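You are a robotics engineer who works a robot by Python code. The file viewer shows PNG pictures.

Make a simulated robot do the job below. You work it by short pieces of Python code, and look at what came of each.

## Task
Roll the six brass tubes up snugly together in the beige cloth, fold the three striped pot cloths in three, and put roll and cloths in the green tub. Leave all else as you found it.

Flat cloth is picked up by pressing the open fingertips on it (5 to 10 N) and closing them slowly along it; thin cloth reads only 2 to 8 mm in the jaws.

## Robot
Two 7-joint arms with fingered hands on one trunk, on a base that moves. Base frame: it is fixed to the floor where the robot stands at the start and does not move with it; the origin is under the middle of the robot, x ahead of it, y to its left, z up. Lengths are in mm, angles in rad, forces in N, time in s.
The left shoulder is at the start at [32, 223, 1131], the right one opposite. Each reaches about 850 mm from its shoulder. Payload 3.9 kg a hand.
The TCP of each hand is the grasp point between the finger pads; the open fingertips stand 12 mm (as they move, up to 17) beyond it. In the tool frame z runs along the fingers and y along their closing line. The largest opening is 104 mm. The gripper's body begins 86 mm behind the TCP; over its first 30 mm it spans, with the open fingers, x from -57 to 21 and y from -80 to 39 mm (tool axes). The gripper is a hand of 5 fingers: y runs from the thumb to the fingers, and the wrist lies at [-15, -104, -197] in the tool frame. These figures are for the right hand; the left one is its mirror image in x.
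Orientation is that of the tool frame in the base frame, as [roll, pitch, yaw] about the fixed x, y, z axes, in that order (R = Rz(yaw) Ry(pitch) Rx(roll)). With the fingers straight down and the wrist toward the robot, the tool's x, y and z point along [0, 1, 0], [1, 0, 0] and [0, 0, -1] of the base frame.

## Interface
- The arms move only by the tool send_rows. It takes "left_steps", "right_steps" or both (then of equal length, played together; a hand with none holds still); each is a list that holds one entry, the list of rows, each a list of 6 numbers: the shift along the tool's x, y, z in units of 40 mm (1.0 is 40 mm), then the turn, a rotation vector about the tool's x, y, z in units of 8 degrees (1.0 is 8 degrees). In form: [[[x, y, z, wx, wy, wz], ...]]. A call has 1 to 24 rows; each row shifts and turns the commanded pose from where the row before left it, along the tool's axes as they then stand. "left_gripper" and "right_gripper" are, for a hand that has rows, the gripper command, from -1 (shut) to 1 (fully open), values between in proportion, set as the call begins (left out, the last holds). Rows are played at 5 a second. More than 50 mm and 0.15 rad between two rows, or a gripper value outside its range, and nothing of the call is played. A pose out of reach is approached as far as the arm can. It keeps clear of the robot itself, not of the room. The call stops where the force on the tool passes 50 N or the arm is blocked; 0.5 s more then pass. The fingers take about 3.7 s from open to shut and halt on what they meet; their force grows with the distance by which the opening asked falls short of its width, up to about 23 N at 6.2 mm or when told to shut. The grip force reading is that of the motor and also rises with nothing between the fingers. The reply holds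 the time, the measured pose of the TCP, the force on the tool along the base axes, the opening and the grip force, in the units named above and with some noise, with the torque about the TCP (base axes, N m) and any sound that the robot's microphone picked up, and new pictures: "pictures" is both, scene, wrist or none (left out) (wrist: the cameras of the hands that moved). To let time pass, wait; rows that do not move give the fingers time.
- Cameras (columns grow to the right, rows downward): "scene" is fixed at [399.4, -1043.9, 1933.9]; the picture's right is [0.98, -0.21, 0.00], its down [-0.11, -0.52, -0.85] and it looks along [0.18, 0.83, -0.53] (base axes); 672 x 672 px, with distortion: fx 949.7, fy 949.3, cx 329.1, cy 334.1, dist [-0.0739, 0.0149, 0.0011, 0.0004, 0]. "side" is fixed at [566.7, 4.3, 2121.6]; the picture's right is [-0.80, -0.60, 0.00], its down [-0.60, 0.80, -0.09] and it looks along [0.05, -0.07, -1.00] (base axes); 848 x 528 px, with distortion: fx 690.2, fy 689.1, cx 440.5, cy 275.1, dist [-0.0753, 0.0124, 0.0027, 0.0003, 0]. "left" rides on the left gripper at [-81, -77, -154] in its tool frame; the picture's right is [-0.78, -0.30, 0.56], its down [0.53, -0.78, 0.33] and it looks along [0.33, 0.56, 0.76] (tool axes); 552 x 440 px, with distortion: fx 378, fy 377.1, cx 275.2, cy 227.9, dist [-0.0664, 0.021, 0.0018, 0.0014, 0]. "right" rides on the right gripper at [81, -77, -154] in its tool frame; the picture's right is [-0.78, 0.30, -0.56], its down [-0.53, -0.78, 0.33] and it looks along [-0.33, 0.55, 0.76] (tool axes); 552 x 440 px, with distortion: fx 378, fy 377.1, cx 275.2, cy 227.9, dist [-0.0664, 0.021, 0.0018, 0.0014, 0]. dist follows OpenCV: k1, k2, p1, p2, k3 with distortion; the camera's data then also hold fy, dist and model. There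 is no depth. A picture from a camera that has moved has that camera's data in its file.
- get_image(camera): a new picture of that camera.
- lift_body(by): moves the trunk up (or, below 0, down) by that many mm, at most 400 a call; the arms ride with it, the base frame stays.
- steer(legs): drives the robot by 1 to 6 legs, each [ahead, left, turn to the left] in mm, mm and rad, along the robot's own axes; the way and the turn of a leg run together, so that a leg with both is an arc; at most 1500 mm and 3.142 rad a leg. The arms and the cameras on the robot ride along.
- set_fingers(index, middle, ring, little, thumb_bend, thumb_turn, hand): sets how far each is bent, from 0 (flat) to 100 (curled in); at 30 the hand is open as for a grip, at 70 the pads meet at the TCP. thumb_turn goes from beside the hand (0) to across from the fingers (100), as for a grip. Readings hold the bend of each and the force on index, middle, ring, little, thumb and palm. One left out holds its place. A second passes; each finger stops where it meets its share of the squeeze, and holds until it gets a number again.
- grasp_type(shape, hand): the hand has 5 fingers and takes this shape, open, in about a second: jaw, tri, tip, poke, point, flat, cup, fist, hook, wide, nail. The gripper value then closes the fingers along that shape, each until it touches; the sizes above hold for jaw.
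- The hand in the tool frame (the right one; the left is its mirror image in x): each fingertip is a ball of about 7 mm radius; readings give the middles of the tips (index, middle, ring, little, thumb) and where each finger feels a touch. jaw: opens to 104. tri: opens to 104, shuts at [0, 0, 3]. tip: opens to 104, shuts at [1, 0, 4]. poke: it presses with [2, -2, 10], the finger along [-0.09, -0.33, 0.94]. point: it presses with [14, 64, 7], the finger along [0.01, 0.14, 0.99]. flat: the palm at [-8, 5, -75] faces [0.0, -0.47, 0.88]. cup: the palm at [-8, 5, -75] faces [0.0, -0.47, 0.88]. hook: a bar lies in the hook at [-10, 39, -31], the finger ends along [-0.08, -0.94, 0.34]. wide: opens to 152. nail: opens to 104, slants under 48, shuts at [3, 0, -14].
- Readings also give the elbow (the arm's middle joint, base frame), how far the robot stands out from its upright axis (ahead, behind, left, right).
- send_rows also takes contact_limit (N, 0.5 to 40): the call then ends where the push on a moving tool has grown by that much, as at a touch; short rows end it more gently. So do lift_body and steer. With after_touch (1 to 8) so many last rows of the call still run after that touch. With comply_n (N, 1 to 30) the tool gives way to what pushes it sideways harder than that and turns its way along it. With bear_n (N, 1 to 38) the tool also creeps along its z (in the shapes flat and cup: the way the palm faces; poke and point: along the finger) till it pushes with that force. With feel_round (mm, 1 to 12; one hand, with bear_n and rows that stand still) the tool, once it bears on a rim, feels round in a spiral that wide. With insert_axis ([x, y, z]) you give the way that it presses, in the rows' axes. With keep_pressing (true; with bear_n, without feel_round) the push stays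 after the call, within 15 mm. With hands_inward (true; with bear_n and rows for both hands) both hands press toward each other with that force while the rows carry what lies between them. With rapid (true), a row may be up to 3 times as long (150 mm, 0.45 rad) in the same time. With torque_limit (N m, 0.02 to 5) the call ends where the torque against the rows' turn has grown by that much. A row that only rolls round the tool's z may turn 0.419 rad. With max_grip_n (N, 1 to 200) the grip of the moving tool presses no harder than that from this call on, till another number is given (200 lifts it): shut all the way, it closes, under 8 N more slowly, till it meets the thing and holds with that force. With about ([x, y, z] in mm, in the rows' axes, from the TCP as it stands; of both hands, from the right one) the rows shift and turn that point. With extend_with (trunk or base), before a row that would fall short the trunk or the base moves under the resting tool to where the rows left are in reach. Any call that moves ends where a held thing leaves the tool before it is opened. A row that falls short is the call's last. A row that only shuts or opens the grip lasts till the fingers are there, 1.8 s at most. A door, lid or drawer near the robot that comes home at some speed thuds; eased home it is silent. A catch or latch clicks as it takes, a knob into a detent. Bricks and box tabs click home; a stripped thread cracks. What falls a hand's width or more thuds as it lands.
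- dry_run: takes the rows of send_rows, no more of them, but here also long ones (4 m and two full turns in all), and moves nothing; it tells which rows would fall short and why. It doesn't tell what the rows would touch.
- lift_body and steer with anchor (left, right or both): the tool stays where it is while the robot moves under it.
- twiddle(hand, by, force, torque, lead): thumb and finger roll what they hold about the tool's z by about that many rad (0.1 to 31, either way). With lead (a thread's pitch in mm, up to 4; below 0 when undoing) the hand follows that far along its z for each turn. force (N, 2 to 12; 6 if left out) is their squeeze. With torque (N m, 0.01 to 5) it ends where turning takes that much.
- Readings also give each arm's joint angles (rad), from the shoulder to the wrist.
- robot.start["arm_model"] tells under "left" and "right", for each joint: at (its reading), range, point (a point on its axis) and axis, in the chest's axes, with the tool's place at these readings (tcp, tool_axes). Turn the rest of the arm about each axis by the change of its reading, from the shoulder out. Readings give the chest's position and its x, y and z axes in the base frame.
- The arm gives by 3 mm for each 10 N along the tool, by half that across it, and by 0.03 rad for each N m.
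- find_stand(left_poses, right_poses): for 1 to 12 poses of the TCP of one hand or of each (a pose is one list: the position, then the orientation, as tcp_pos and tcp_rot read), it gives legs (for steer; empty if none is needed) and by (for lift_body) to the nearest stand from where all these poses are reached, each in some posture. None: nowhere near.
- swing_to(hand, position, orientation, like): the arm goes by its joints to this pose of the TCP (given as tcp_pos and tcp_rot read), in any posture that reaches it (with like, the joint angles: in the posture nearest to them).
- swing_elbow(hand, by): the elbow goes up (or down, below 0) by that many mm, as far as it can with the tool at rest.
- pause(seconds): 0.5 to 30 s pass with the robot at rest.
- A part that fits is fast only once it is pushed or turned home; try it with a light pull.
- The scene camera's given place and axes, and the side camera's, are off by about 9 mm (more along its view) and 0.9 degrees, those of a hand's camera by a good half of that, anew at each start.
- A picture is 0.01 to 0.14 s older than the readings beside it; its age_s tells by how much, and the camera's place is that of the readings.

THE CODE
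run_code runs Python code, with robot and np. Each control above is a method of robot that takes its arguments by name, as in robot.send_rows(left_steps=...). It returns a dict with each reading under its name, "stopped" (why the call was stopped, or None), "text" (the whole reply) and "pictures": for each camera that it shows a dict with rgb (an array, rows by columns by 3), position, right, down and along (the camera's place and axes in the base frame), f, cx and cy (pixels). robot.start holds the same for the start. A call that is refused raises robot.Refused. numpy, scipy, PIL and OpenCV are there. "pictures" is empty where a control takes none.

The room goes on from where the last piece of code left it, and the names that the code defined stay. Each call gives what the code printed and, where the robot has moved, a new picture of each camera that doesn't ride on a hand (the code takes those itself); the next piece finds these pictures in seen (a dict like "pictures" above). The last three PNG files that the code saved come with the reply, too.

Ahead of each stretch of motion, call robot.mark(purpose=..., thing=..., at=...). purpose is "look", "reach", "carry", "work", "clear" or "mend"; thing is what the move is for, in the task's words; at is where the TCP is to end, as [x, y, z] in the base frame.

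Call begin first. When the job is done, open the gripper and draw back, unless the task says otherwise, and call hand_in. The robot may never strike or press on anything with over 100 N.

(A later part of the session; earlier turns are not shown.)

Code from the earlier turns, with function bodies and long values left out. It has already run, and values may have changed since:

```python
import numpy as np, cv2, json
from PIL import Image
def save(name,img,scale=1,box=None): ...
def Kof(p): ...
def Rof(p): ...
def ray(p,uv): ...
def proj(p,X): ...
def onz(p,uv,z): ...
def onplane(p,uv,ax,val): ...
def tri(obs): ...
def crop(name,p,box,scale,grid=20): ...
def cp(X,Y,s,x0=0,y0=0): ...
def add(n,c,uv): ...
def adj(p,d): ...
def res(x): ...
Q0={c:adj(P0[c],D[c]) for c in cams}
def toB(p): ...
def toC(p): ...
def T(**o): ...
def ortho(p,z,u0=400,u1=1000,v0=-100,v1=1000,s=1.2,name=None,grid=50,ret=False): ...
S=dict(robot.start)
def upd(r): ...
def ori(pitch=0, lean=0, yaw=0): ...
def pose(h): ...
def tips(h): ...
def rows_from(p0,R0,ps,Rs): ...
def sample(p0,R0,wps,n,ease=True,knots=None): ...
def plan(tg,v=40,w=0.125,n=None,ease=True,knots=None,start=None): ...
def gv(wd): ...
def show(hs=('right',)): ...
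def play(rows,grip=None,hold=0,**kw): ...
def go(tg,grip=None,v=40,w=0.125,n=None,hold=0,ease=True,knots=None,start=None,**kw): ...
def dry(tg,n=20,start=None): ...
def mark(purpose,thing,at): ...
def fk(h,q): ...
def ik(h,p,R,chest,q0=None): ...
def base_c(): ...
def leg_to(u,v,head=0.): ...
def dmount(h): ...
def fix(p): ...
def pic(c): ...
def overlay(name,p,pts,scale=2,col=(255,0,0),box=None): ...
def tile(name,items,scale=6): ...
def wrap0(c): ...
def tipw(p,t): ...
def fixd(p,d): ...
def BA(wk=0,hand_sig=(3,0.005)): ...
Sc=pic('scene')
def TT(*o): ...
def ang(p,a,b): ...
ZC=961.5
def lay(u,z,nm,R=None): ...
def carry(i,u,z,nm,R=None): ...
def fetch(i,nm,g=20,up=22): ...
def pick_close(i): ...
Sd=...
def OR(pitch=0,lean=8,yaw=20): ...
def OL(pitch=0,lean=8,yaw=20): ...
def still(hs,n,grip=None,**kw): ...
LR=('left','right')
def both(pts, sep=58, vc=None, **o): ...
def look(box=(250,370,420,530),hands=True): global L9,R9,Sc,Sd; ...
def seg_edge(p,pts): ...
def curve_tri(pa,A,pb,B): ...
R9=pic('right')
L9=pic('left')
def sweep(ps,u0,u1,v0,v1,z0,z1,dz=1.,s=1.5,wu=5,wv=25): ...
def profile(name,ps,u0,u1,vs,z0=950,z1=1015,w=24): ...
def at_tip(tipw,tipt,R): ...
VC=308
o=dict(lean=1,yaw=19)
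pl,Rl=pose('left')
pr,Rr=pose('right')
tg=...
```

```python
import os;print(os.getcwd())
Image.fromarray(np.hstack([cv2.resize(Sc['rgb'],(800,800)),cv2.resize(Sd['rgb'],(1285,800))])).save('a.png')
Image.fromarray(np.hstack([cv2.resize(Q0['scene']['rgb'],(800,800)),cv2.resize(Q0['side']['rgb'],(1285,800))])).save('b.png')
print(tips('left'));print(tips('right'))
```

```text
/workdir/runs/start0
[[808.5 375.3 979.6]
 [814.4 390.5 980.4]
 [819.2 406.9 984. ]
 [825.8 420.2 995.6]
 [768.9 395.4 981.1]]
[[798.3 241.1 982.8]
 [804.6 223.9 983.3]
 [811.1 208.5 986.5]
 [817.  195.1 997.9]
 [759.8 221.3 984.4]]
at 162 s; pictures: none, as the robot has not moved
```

View /workdir/runs/start0/a.png

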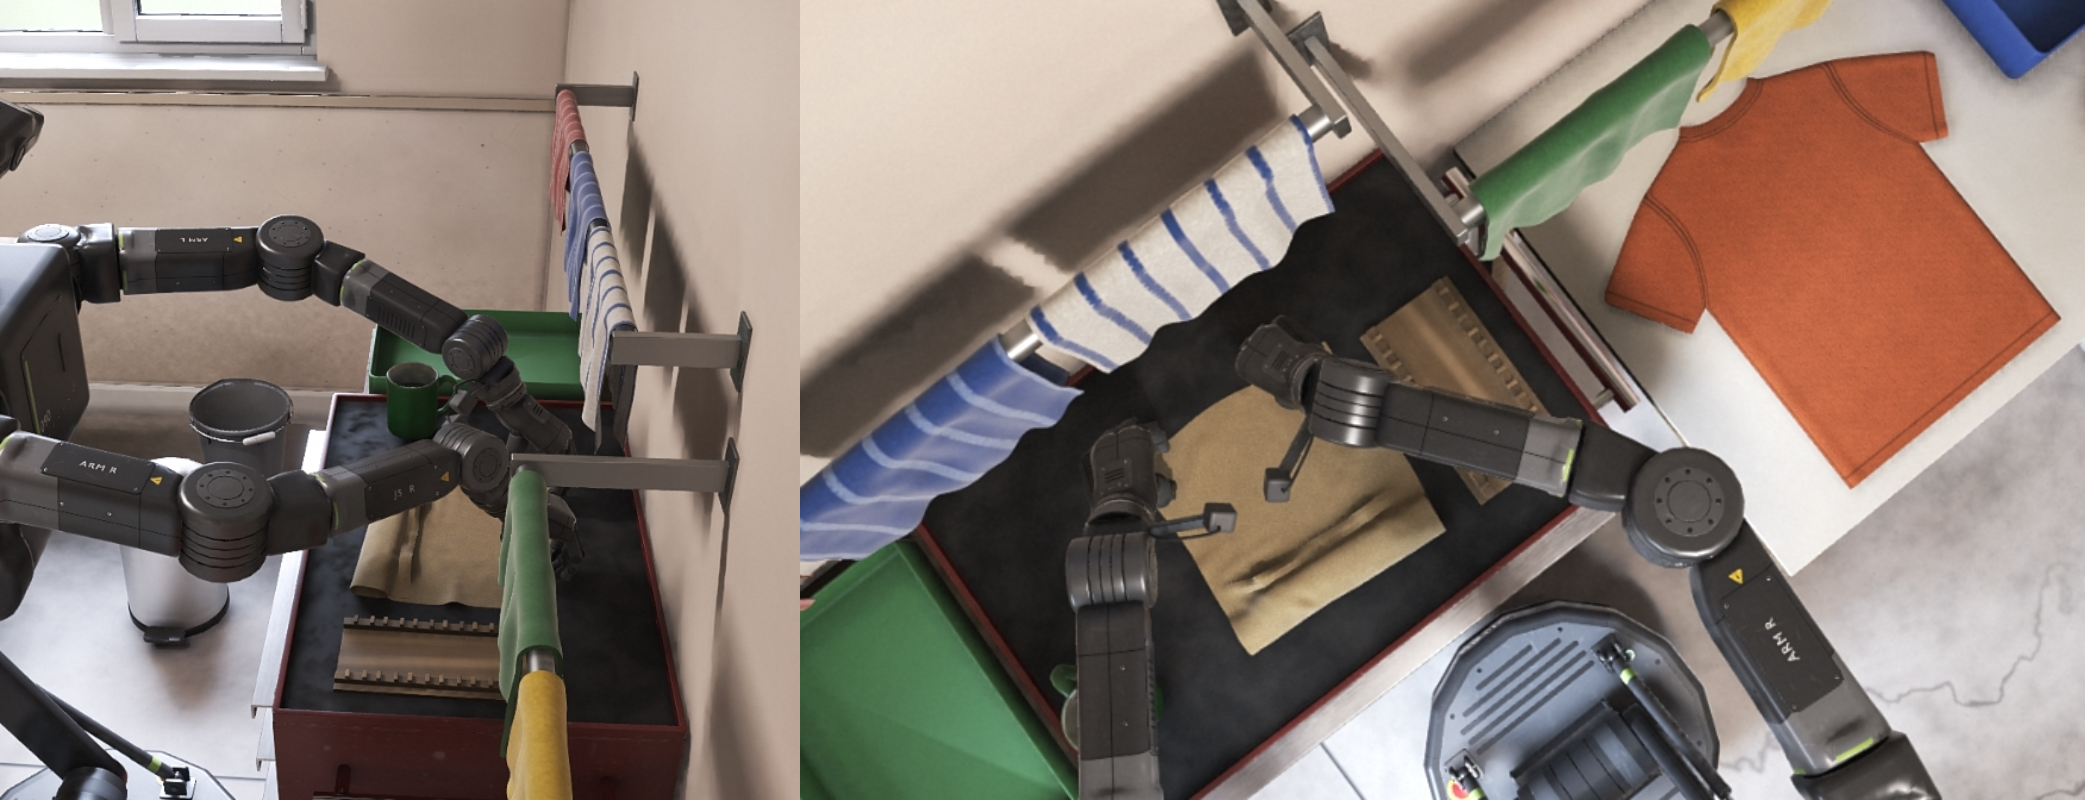

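View /workdir/runs/start0/b.png

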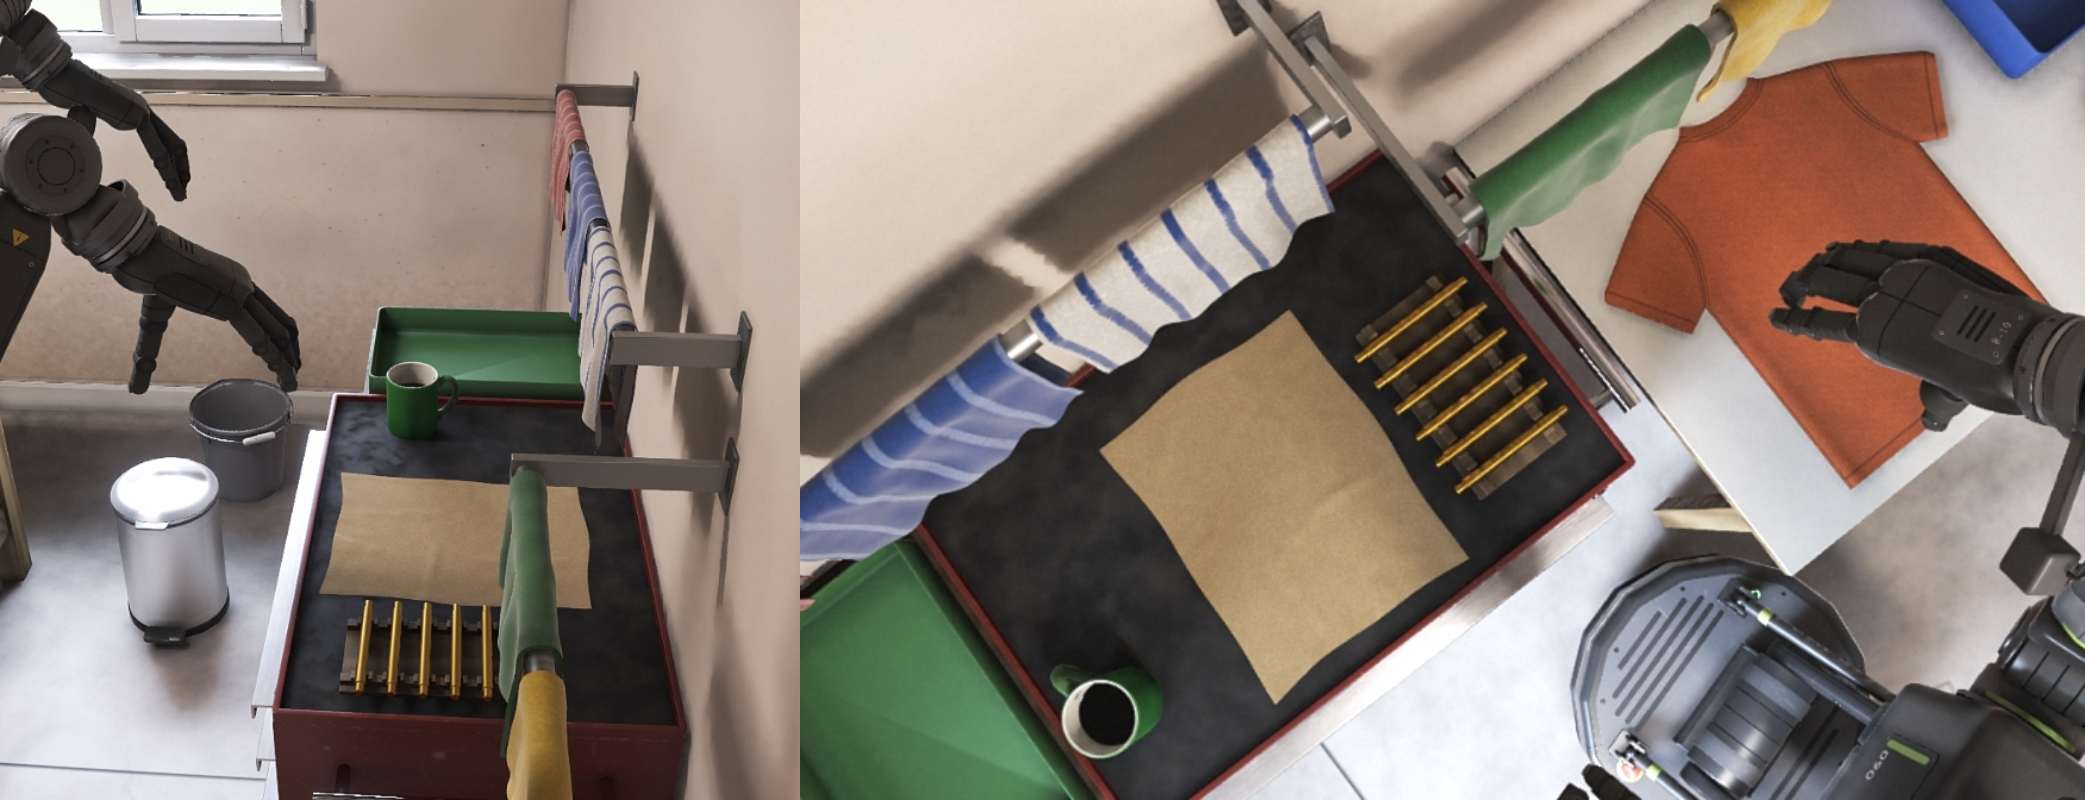

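```python
mark('reach','beige cloth',[785,308,972])
o=dict(lean=1,yaw=19)
r=go({'left':[([789,387.8,976.5],OL(0,**o))],'right':[([779.5,227.9,975],OR(0,**o))]},n=2)
show(LR)
r=still(LR,4,bear_n=5.5);show(LR)
r=still(LR,8,{'left':0,'right':0},bear_n=5.5);show(LR)
look()
```

```text
left t 162.6 tcp [789.1 388.  975.9] z [  -0.   -1. -100.] y [ 95. -32.   0.] F [0.2 0.2 0.4] w 26.2 g 0.1 ff [0.1, 0.0, 0.0, 0.0, 0.0, 0.0] elbow [ 427.7  570.  1244. ] stopped None
right t 162.6 tcp [780.  228.1 974.9] z [  -0.    2. -100.] y [94. 33.  1.] F [0.1 0.  0.3] w 27.4 g 0.1 ff [0.0, 0.0, 0.0, 0.0, 0.0, 0.0] elbow [ 433.4    6.5 1205. ] stopped None
left t 163.9 tcp [789.  387.8 972.2] z [   0.   -2. -100.] y [ 95. -32.   1.] F [-0.1  0.3  3.9] w 29.2 g 0.2 ff [0.0, 0.1, 0.1, 0.1, 0.0, 0.1] elbow [ 427.3  567.8 1241. ] stopped None
right t 163.9 tcp [779.7 228.5 972.3] z [  -0.    2. -100.] y [94. 33.  1.] F [-0.7 -0.3  7. ] w 29.4 g 0.1 ff [0.1, 0.0, 0.0, 0.0, 0.0, 0.0] elbow [ 432.9    8.4 1203. ] stopped None
left t 167.3 tcp [788.5 385.6 972.3] z [   0.   -2. -100.] y [ 95. -32.   1.] F [-1.6 -1.7  5.1] w 0.0 g 23.2 ff [0.0, 0.0, 0.0, 0.0, 1.2, 0.0] elbow [ 427.6  566.8 1240. ] stopped None
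right t 167.3 tcp [779.6 228.8 972.9] z [   0.    3. -100.] y [94. 33.  1.] F [0.7 1.  6.2] w 0.0 g 22.7 ff [0.0, 0.1, 0.0, 0.1, 0.0, 0.1] elbow [ 432.9    8.4 1203. ] stopped None
at 167 s; pictures: scene, side, a.png, b.png
```

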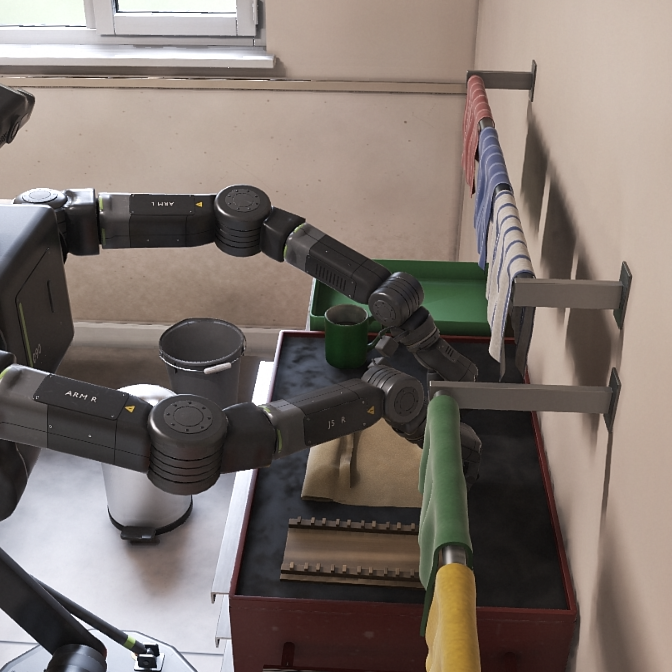

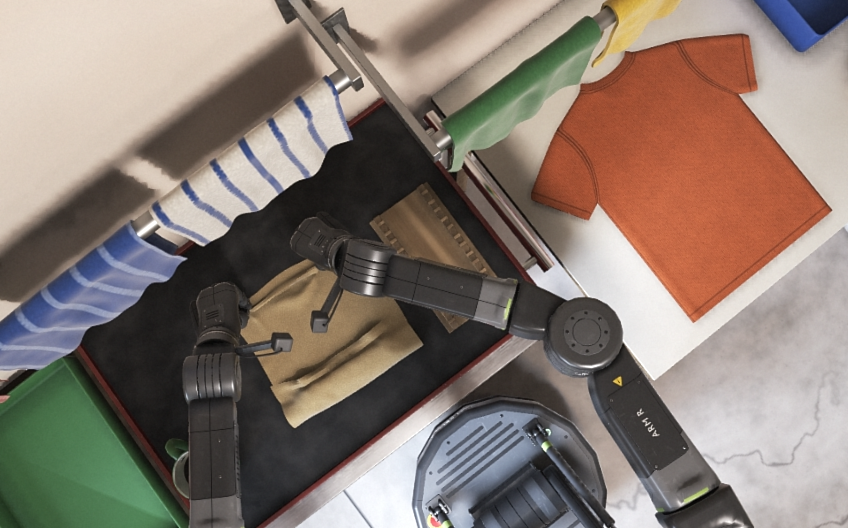

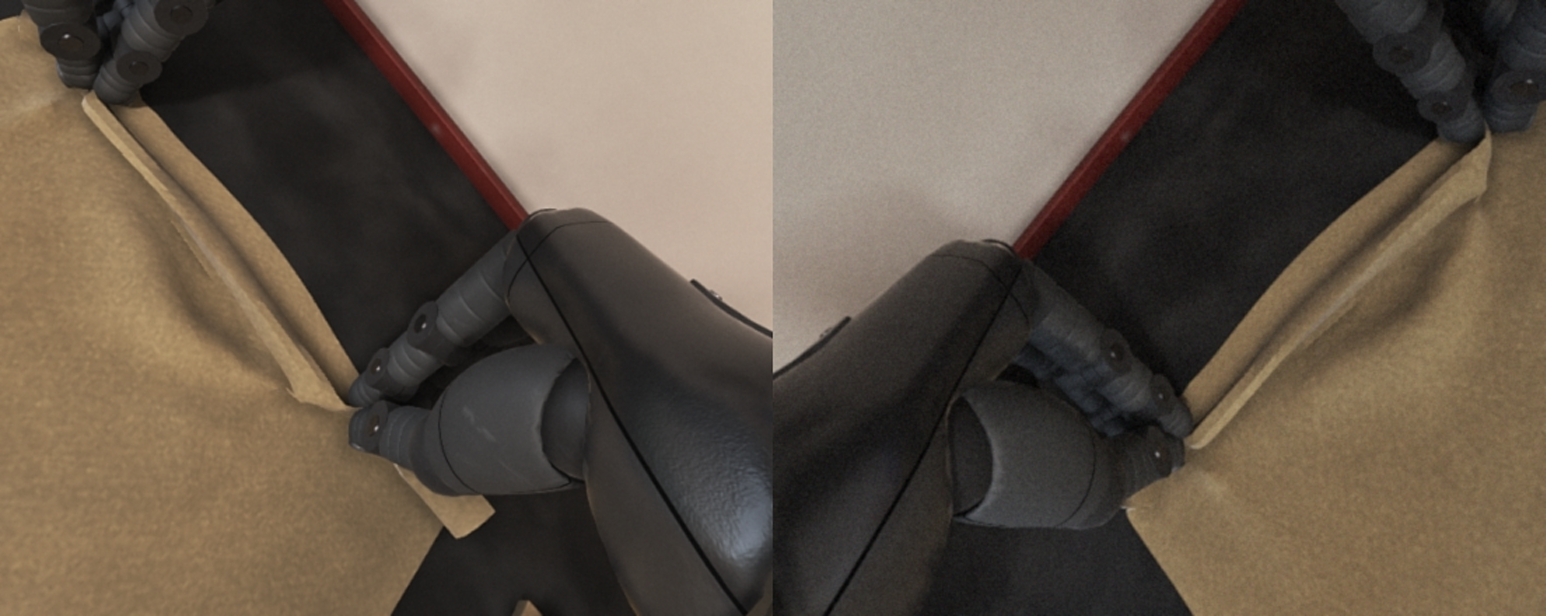

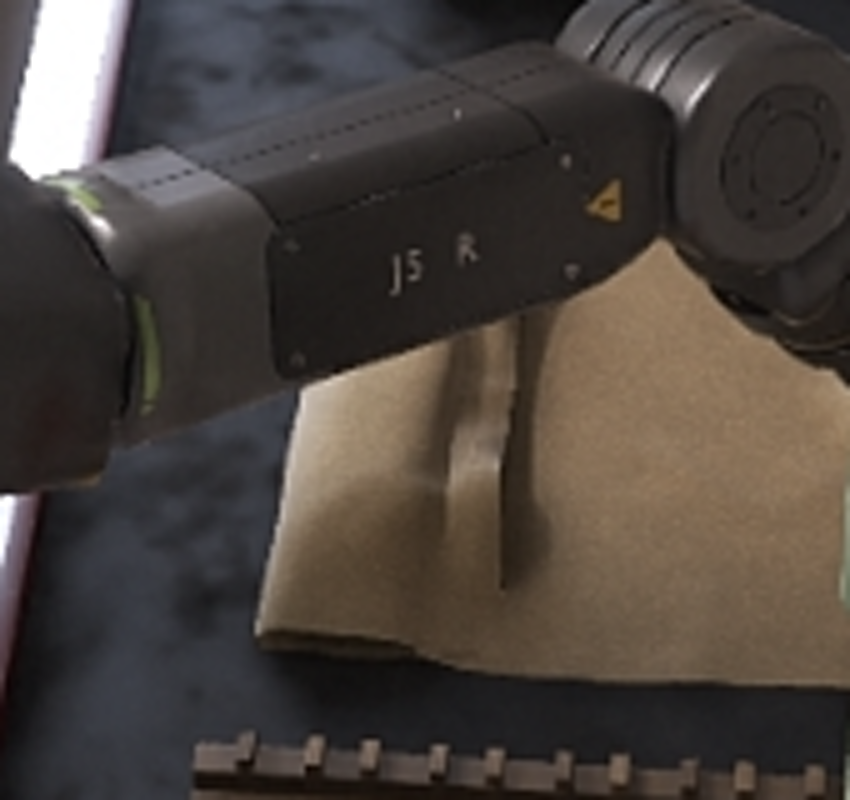

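```python
ortho(Sd,975,500,850,130,480,s=2.6,name='a.png',grid=25)
ortho(Sc,975,500,850,130,480,s=2.6,name='b.png',grid=25)
print(tips('left'));print(tips('right'))
```

```text
[[787.  378.1 968.4]
 [793.2 394.2 969.6]
 [798.  412.3 971.7]
 [804.1 426.1 984. ]
 [782.4 386.4 968.2]]
[[783.1 235.9 968.4]
 [785.  220.1 968.2]
 [788.9 202.4 972.9]
 [795.9 188.6 984.3]
 [773.3 228.1 969.5]]
at 167 s; pictures: a.png, b.png
```

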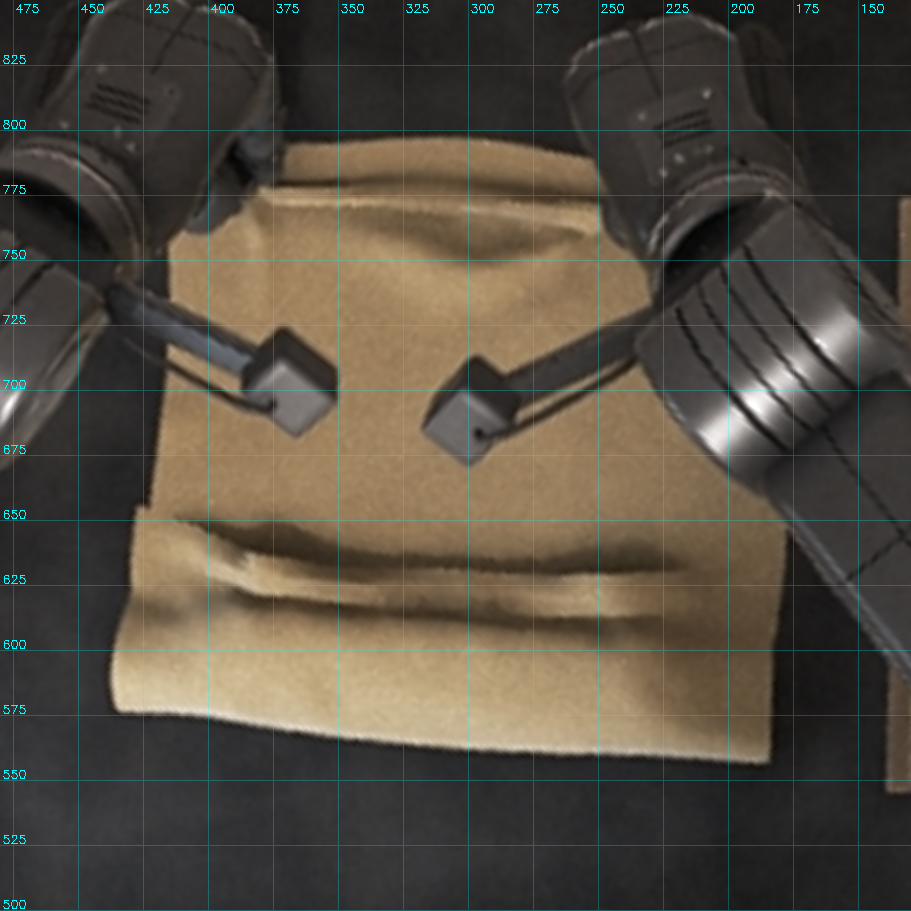

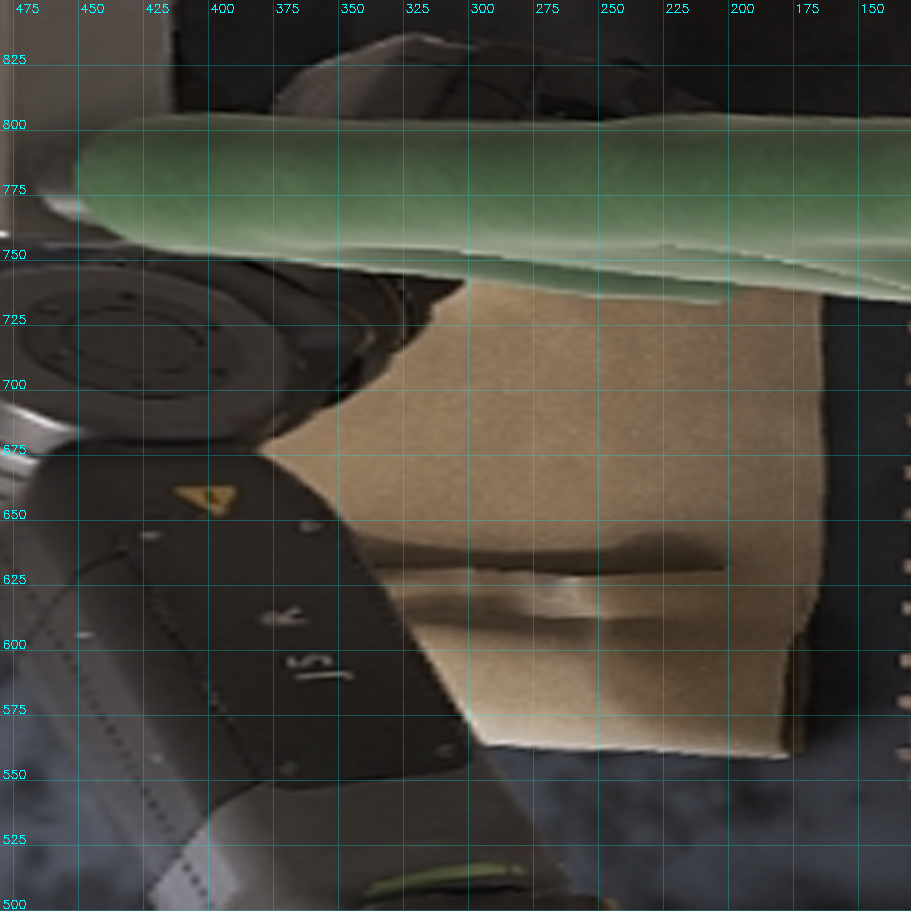

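```python
a=np.radians(-3.8);dv=np.array([np.cos(a),np.sin(a),0]);ez=np.array([0,0,1.])
PL,PR=pose('left')[0],pose('right')[0]
NIP={'left':PL-164*dv,'right':PR-164*dv}
def invo(th,slack):
    t=np.array([np.cos(th),np.sin(th)]);n=np.array([np.sin(th),-np.cos(th)])
    if th<np.radians(139): return np.array([-7,7])+8*n+(171-8*th-slack)*t
    return np.array([-19,17.5])+8*n+(171-8*th-16-slack)*t
def tailpath(L):
    tg={}
    for h,O in (('left',OL),('right',OR)):
        tg[h]=[]
        for d,sl,pt in L:
            s,z=invo(np.radians(d),sl);p=NIP[h]+s*dv;p[2]=961.5+z+9
            tg[h].append((p,O(pt,**o)))
    return tg
tg=tailpath([(10,1,0),(28,4,0),(50,6,0),(75,8,0),(100,9,0),(120,10,0),(138,12,0)])
print(np.array([p for p,_ in tg['left']]).round())
dry(tailpath([(10,1,0),(28,4,0),(50,6,0),(75,8,0),(100,9,0),(120,10,0),(138,12,0),(155,10,0),(170,10,0)]))
```

```text
[[ 785.  386.  999.]
 [ 765.  387. 1047.]
 [ 725.  390. 1093.]
 [ 665.  394. 1123.]
 [ 600.  398. 1125.]
 [ 553.  401. 1106.]
 [ 520.  404. 1077.]]
every row is in reach
left fingertips at the last pose, as now bent (base frame): [[577.0, 254.0, 1010.0], [587.0, 269.0, 1011.0], [597.0, 284.0, 1014.0], [607.0, 295.0, 1025.0], [576.0, 264.0, 1011.0]]
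right fingertips at the last pose, as now bent (base frame): [[533.0, 117.0, 1009.0], [531.0, 101.0, 1010.0], [530.0, 83.0, 1013.0], [533.0, 68.0, 1025.0], [522.0, 111.0, 1010.0]]
at 167 s; pictures: scene, side
```

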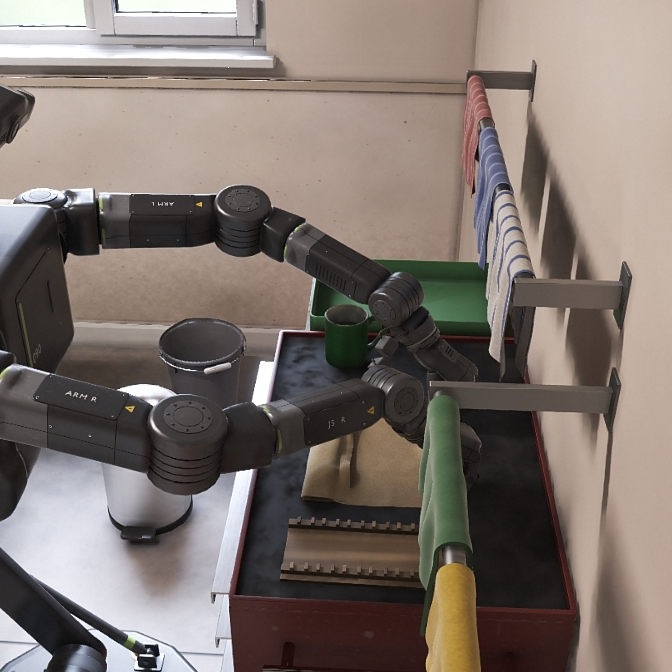

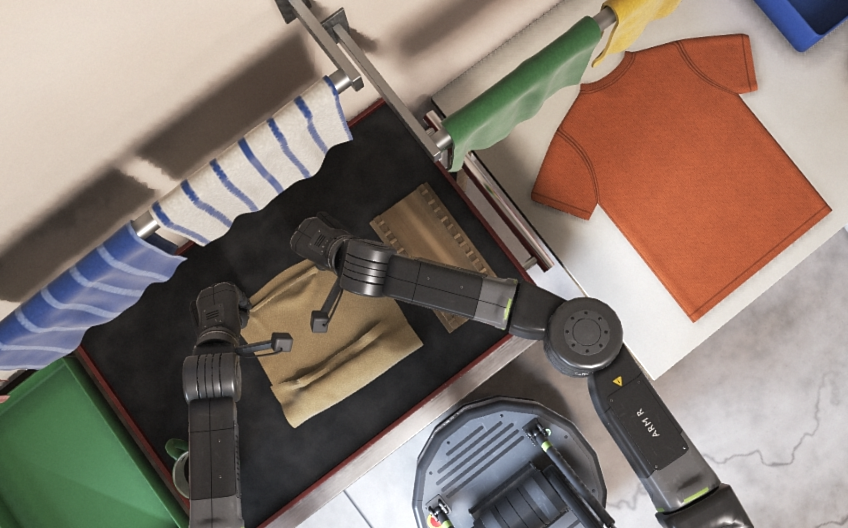

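```python
mark('work','beige cloth',[515,325,1077])
r=go(tg,v=30);show(LR)
look((250,330,420,530))
print(tips('left'));print(tips('right'))
```

```text
left t 171.2 tcp [ 519.8  405.3 1074.3] z [  -1.   -1. -100.] y [ 94. -33.  -1.] F [ 0.  -2.   0.2] w 0.0 g 23.4 ff [0.0, 0.0, 0.0, 0.1, 0.1, 0.1] elbow [ 320.2  730.9 1338. ] stopped None
right t 171.2 tcp [ 510.7  247.8 1073.9] z [  -1.    2. -100.] y [95. 32. -0.] F [0.4 2.3 0. ] w 0.0 g 23.1 ff [0.0, 0.0, 0.0, 0.0, 0.0, 0.1] elbow [ 402.7 -106.  1260. ] stopped None
[[ 519.   398.5 1070.8]
 [ 524.6  413.9 1071.7]
 [ 529.6  431.9 1073.8]
 [ 535.9  445.5 1086.1]
 [ 513.7  406.1 1070.3]]
[[ 514.2  254.8 1069.3]
 [ 515.8  240.9 1068.5]
 [ 519.8  221.3 1074.1]
 [ 526.6  207.6 1085.5]
 [ 504.4  247.1 1070.5]]
at 171 s; pictures: scene, side, a.png, b.png
```

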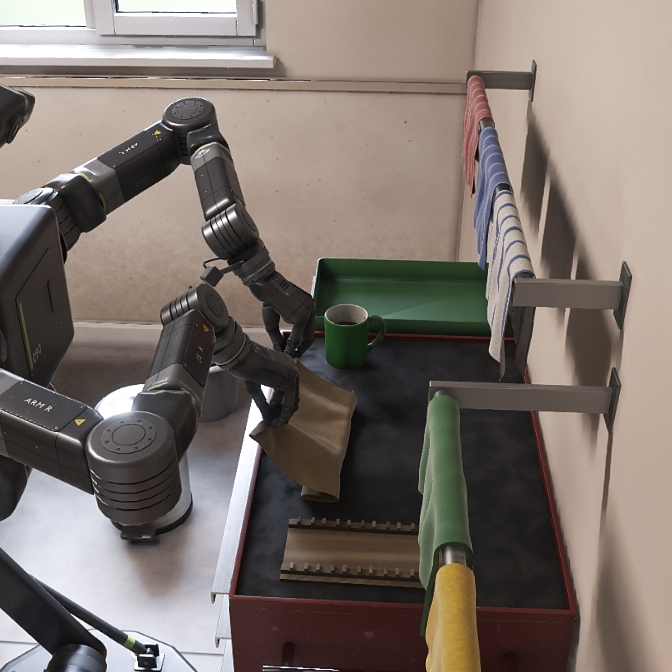

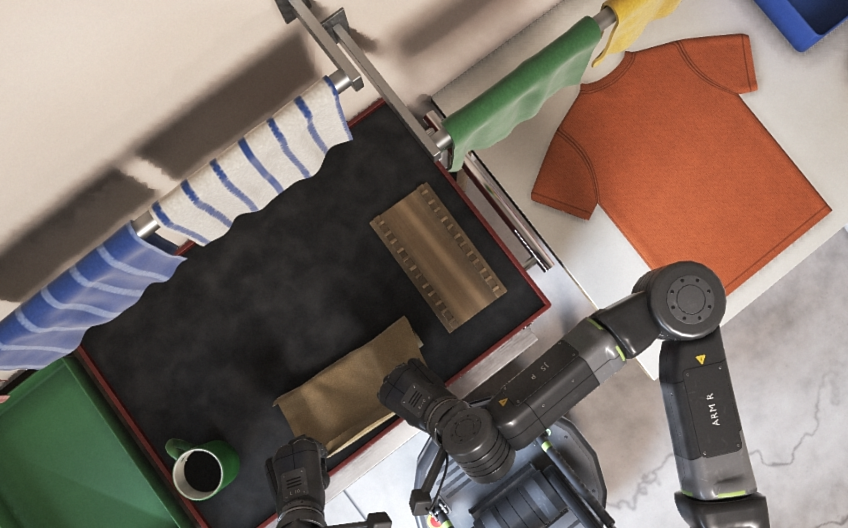

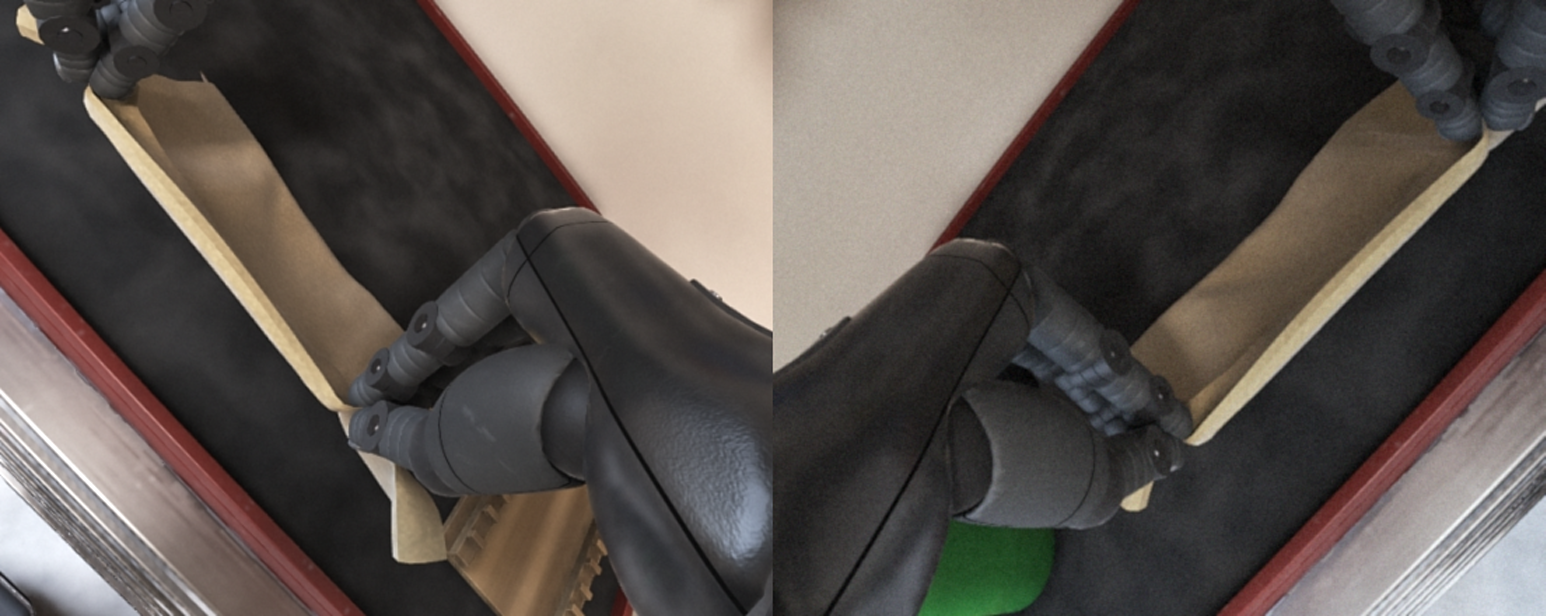

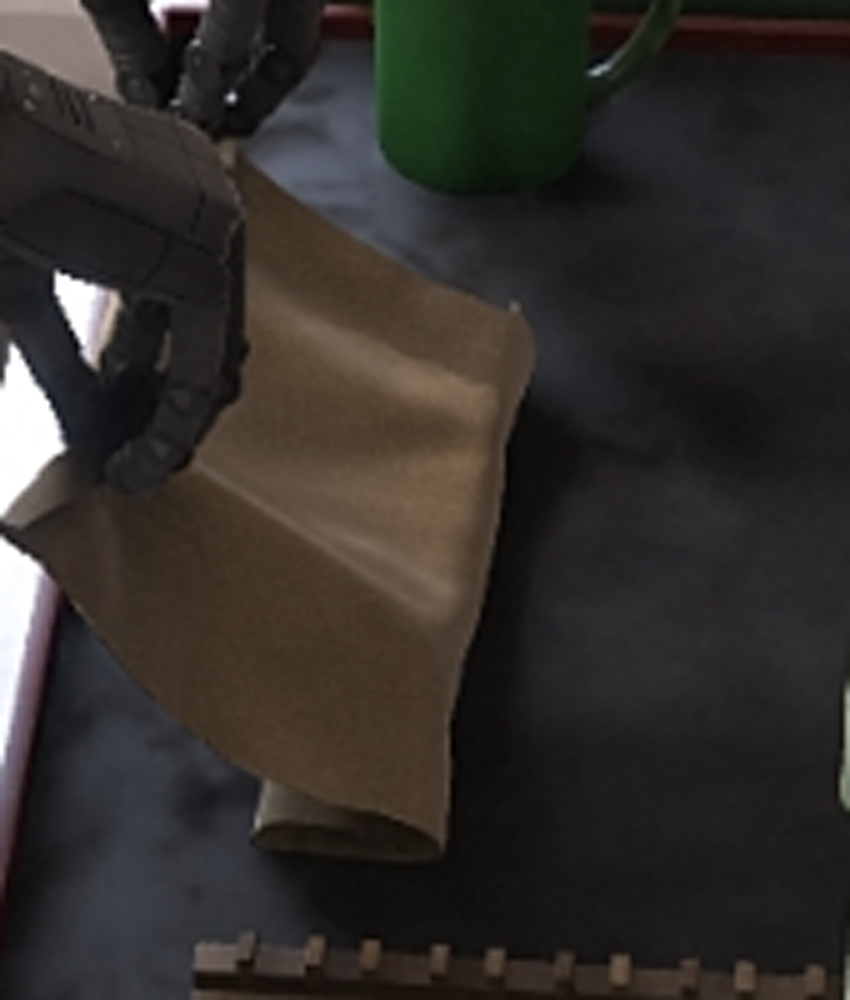

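```python
ortho(Sd,975,480,720,130,480,s=2.6,name='a.png',grid=25)
ortho(Sc,975,480,720,130,480,s=2.6,name='b.png',grid=25)
A=np.array(Image.open('a.png'));B=np.array(Image.open('b.png'))
Image.fromarray(np.vstack([A,B])).save('a.png')
ortho(R9,975,480,720,130,480,s=2.6,name='c.png',grid=25)
ortho(L9,975,480,720,130,480,s=2.6,name='b.png',grid=25)
A=np.array(Image.open('c.png'));B=np.array(Image.open('b.png'))
Image.fromarray(np.vstack([A,B])).save('b.png')
crop('c.png',Sc,(290,470,360,515),14,grid=0)
```

```text
at 171 s; pictures: a.png, b.png, c.png
```

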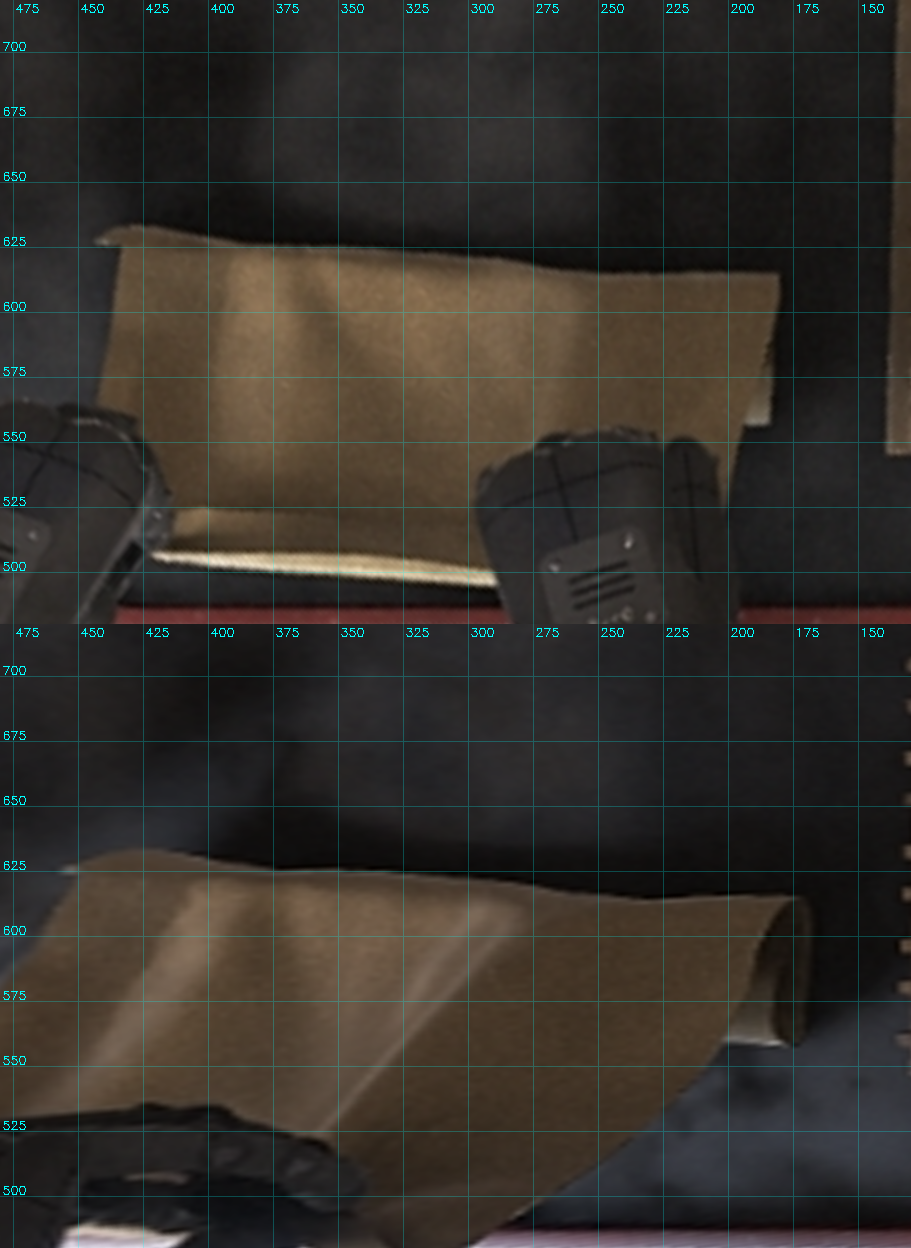

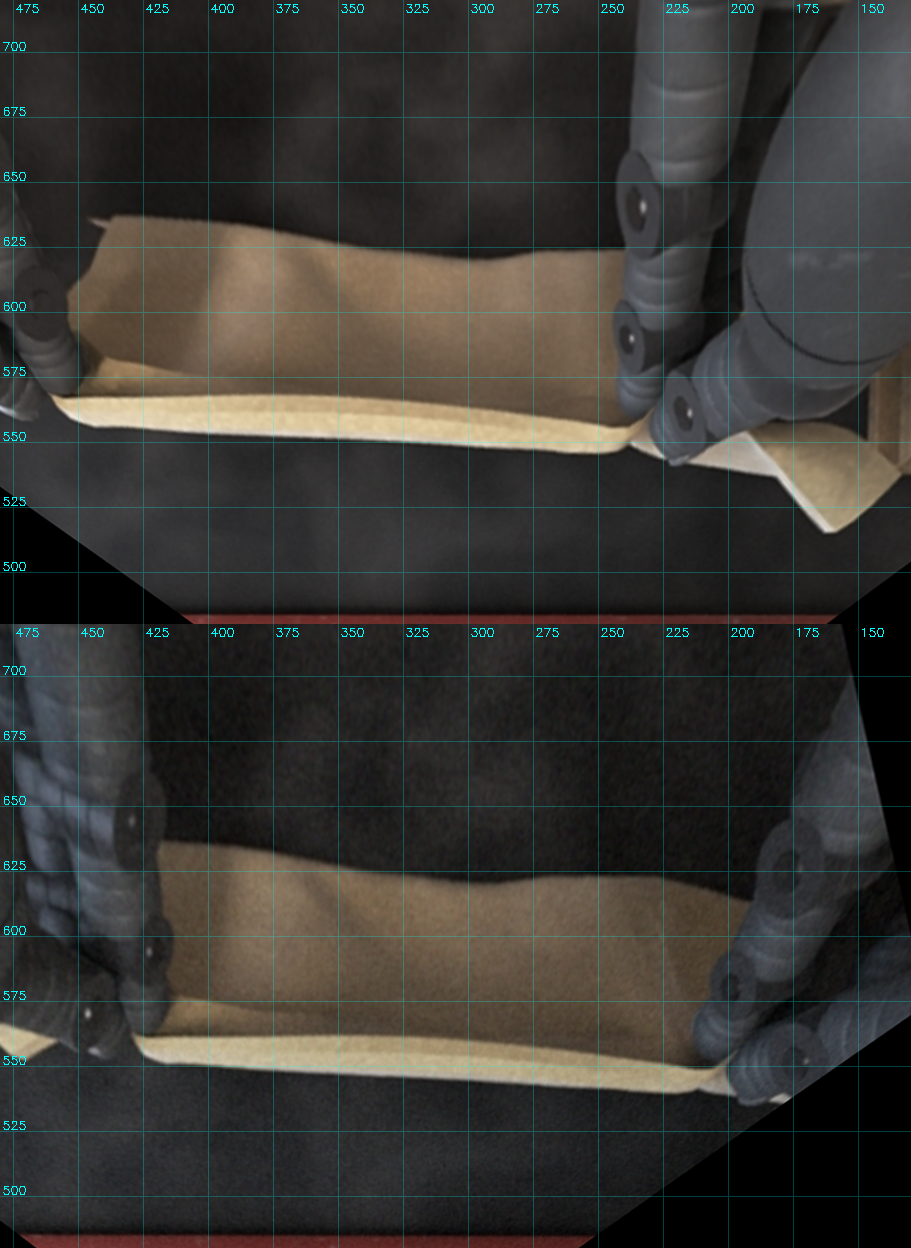

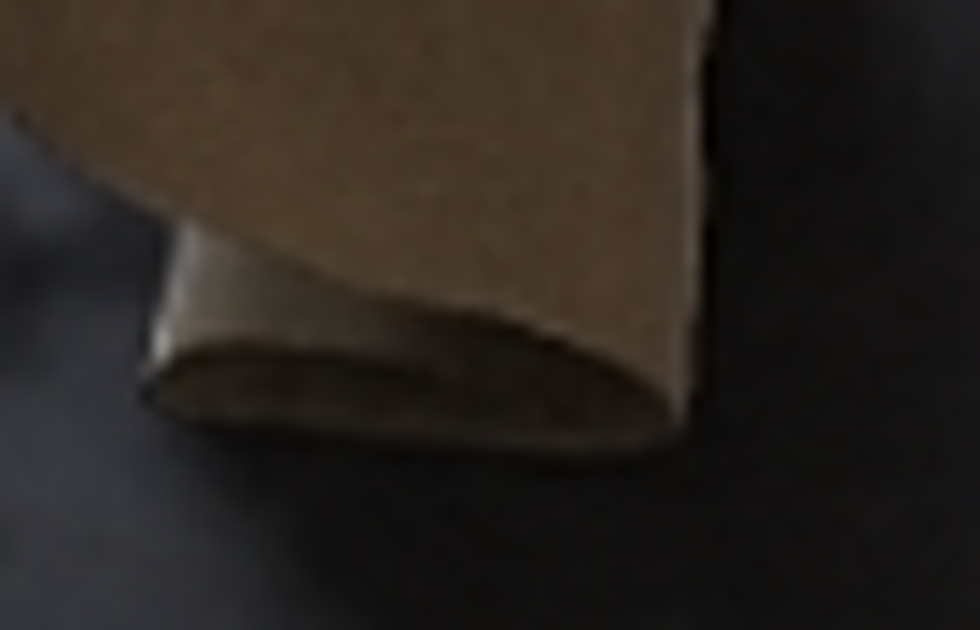

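```python
PL,PR=pose('left')[0],pose('right')[0]
def arc(h,ang,rad):
    p=(PL if h=='left' else PR).copy()
    c=p+103*dv;c[2]=985.5
    q=c+rad*np.cos(np.radians(ang))*dv+rad*np.sin(np.radians(ang))*ez
    q[1]+=-1.5 if h=='left' else 1.5
    return q
tg={h:[(arc(h,an,rd),O(0,**o)) for an,rd in ((151,137.5),(163,139),(174,140))] for h,O in (('left',OL),('right',OR))}
print(tg['left'][-1][0],tg['right'][-1][0])
mark('work','beige cloth',[480,328,1000])
r=go(tg,v=22);show(LR)
look((230,370,400,530))
ortho(Sd,975,440,720,130,480,s=2.6,name='c.png',grid=25)
```

```text
[ 483.7  406.2 1000.1] [ 474.5  251.7 1000.1]
left t 172.8 tcp [483.6 406.1 999.9] z [  -1.   -2. -100.] y [ 94. -33.  -0.] F [ 0.1 -0.9  0.5] w 0.0 g 23.7 ff [0.0, 0.0, 0.1, 0.0, 0.0, 0.0] elbow [ 324.6  737.3 1294. ] stopped None
right t 172.8 tcp [ 474.4  250.8 1000.2] z [  -1.    1. -100.] y [94. 33. -0.] F [ 0.4  1.1 -0.2] w 0.0 g 23.0 ff [0.1, 0.0, 0.0, 0.0, 0.0, 0.0] elbow [ 400.9 -103.4 1217. ] stopped None
at 173 s; pictures: scene, side, a.png, b.png, c.png
```

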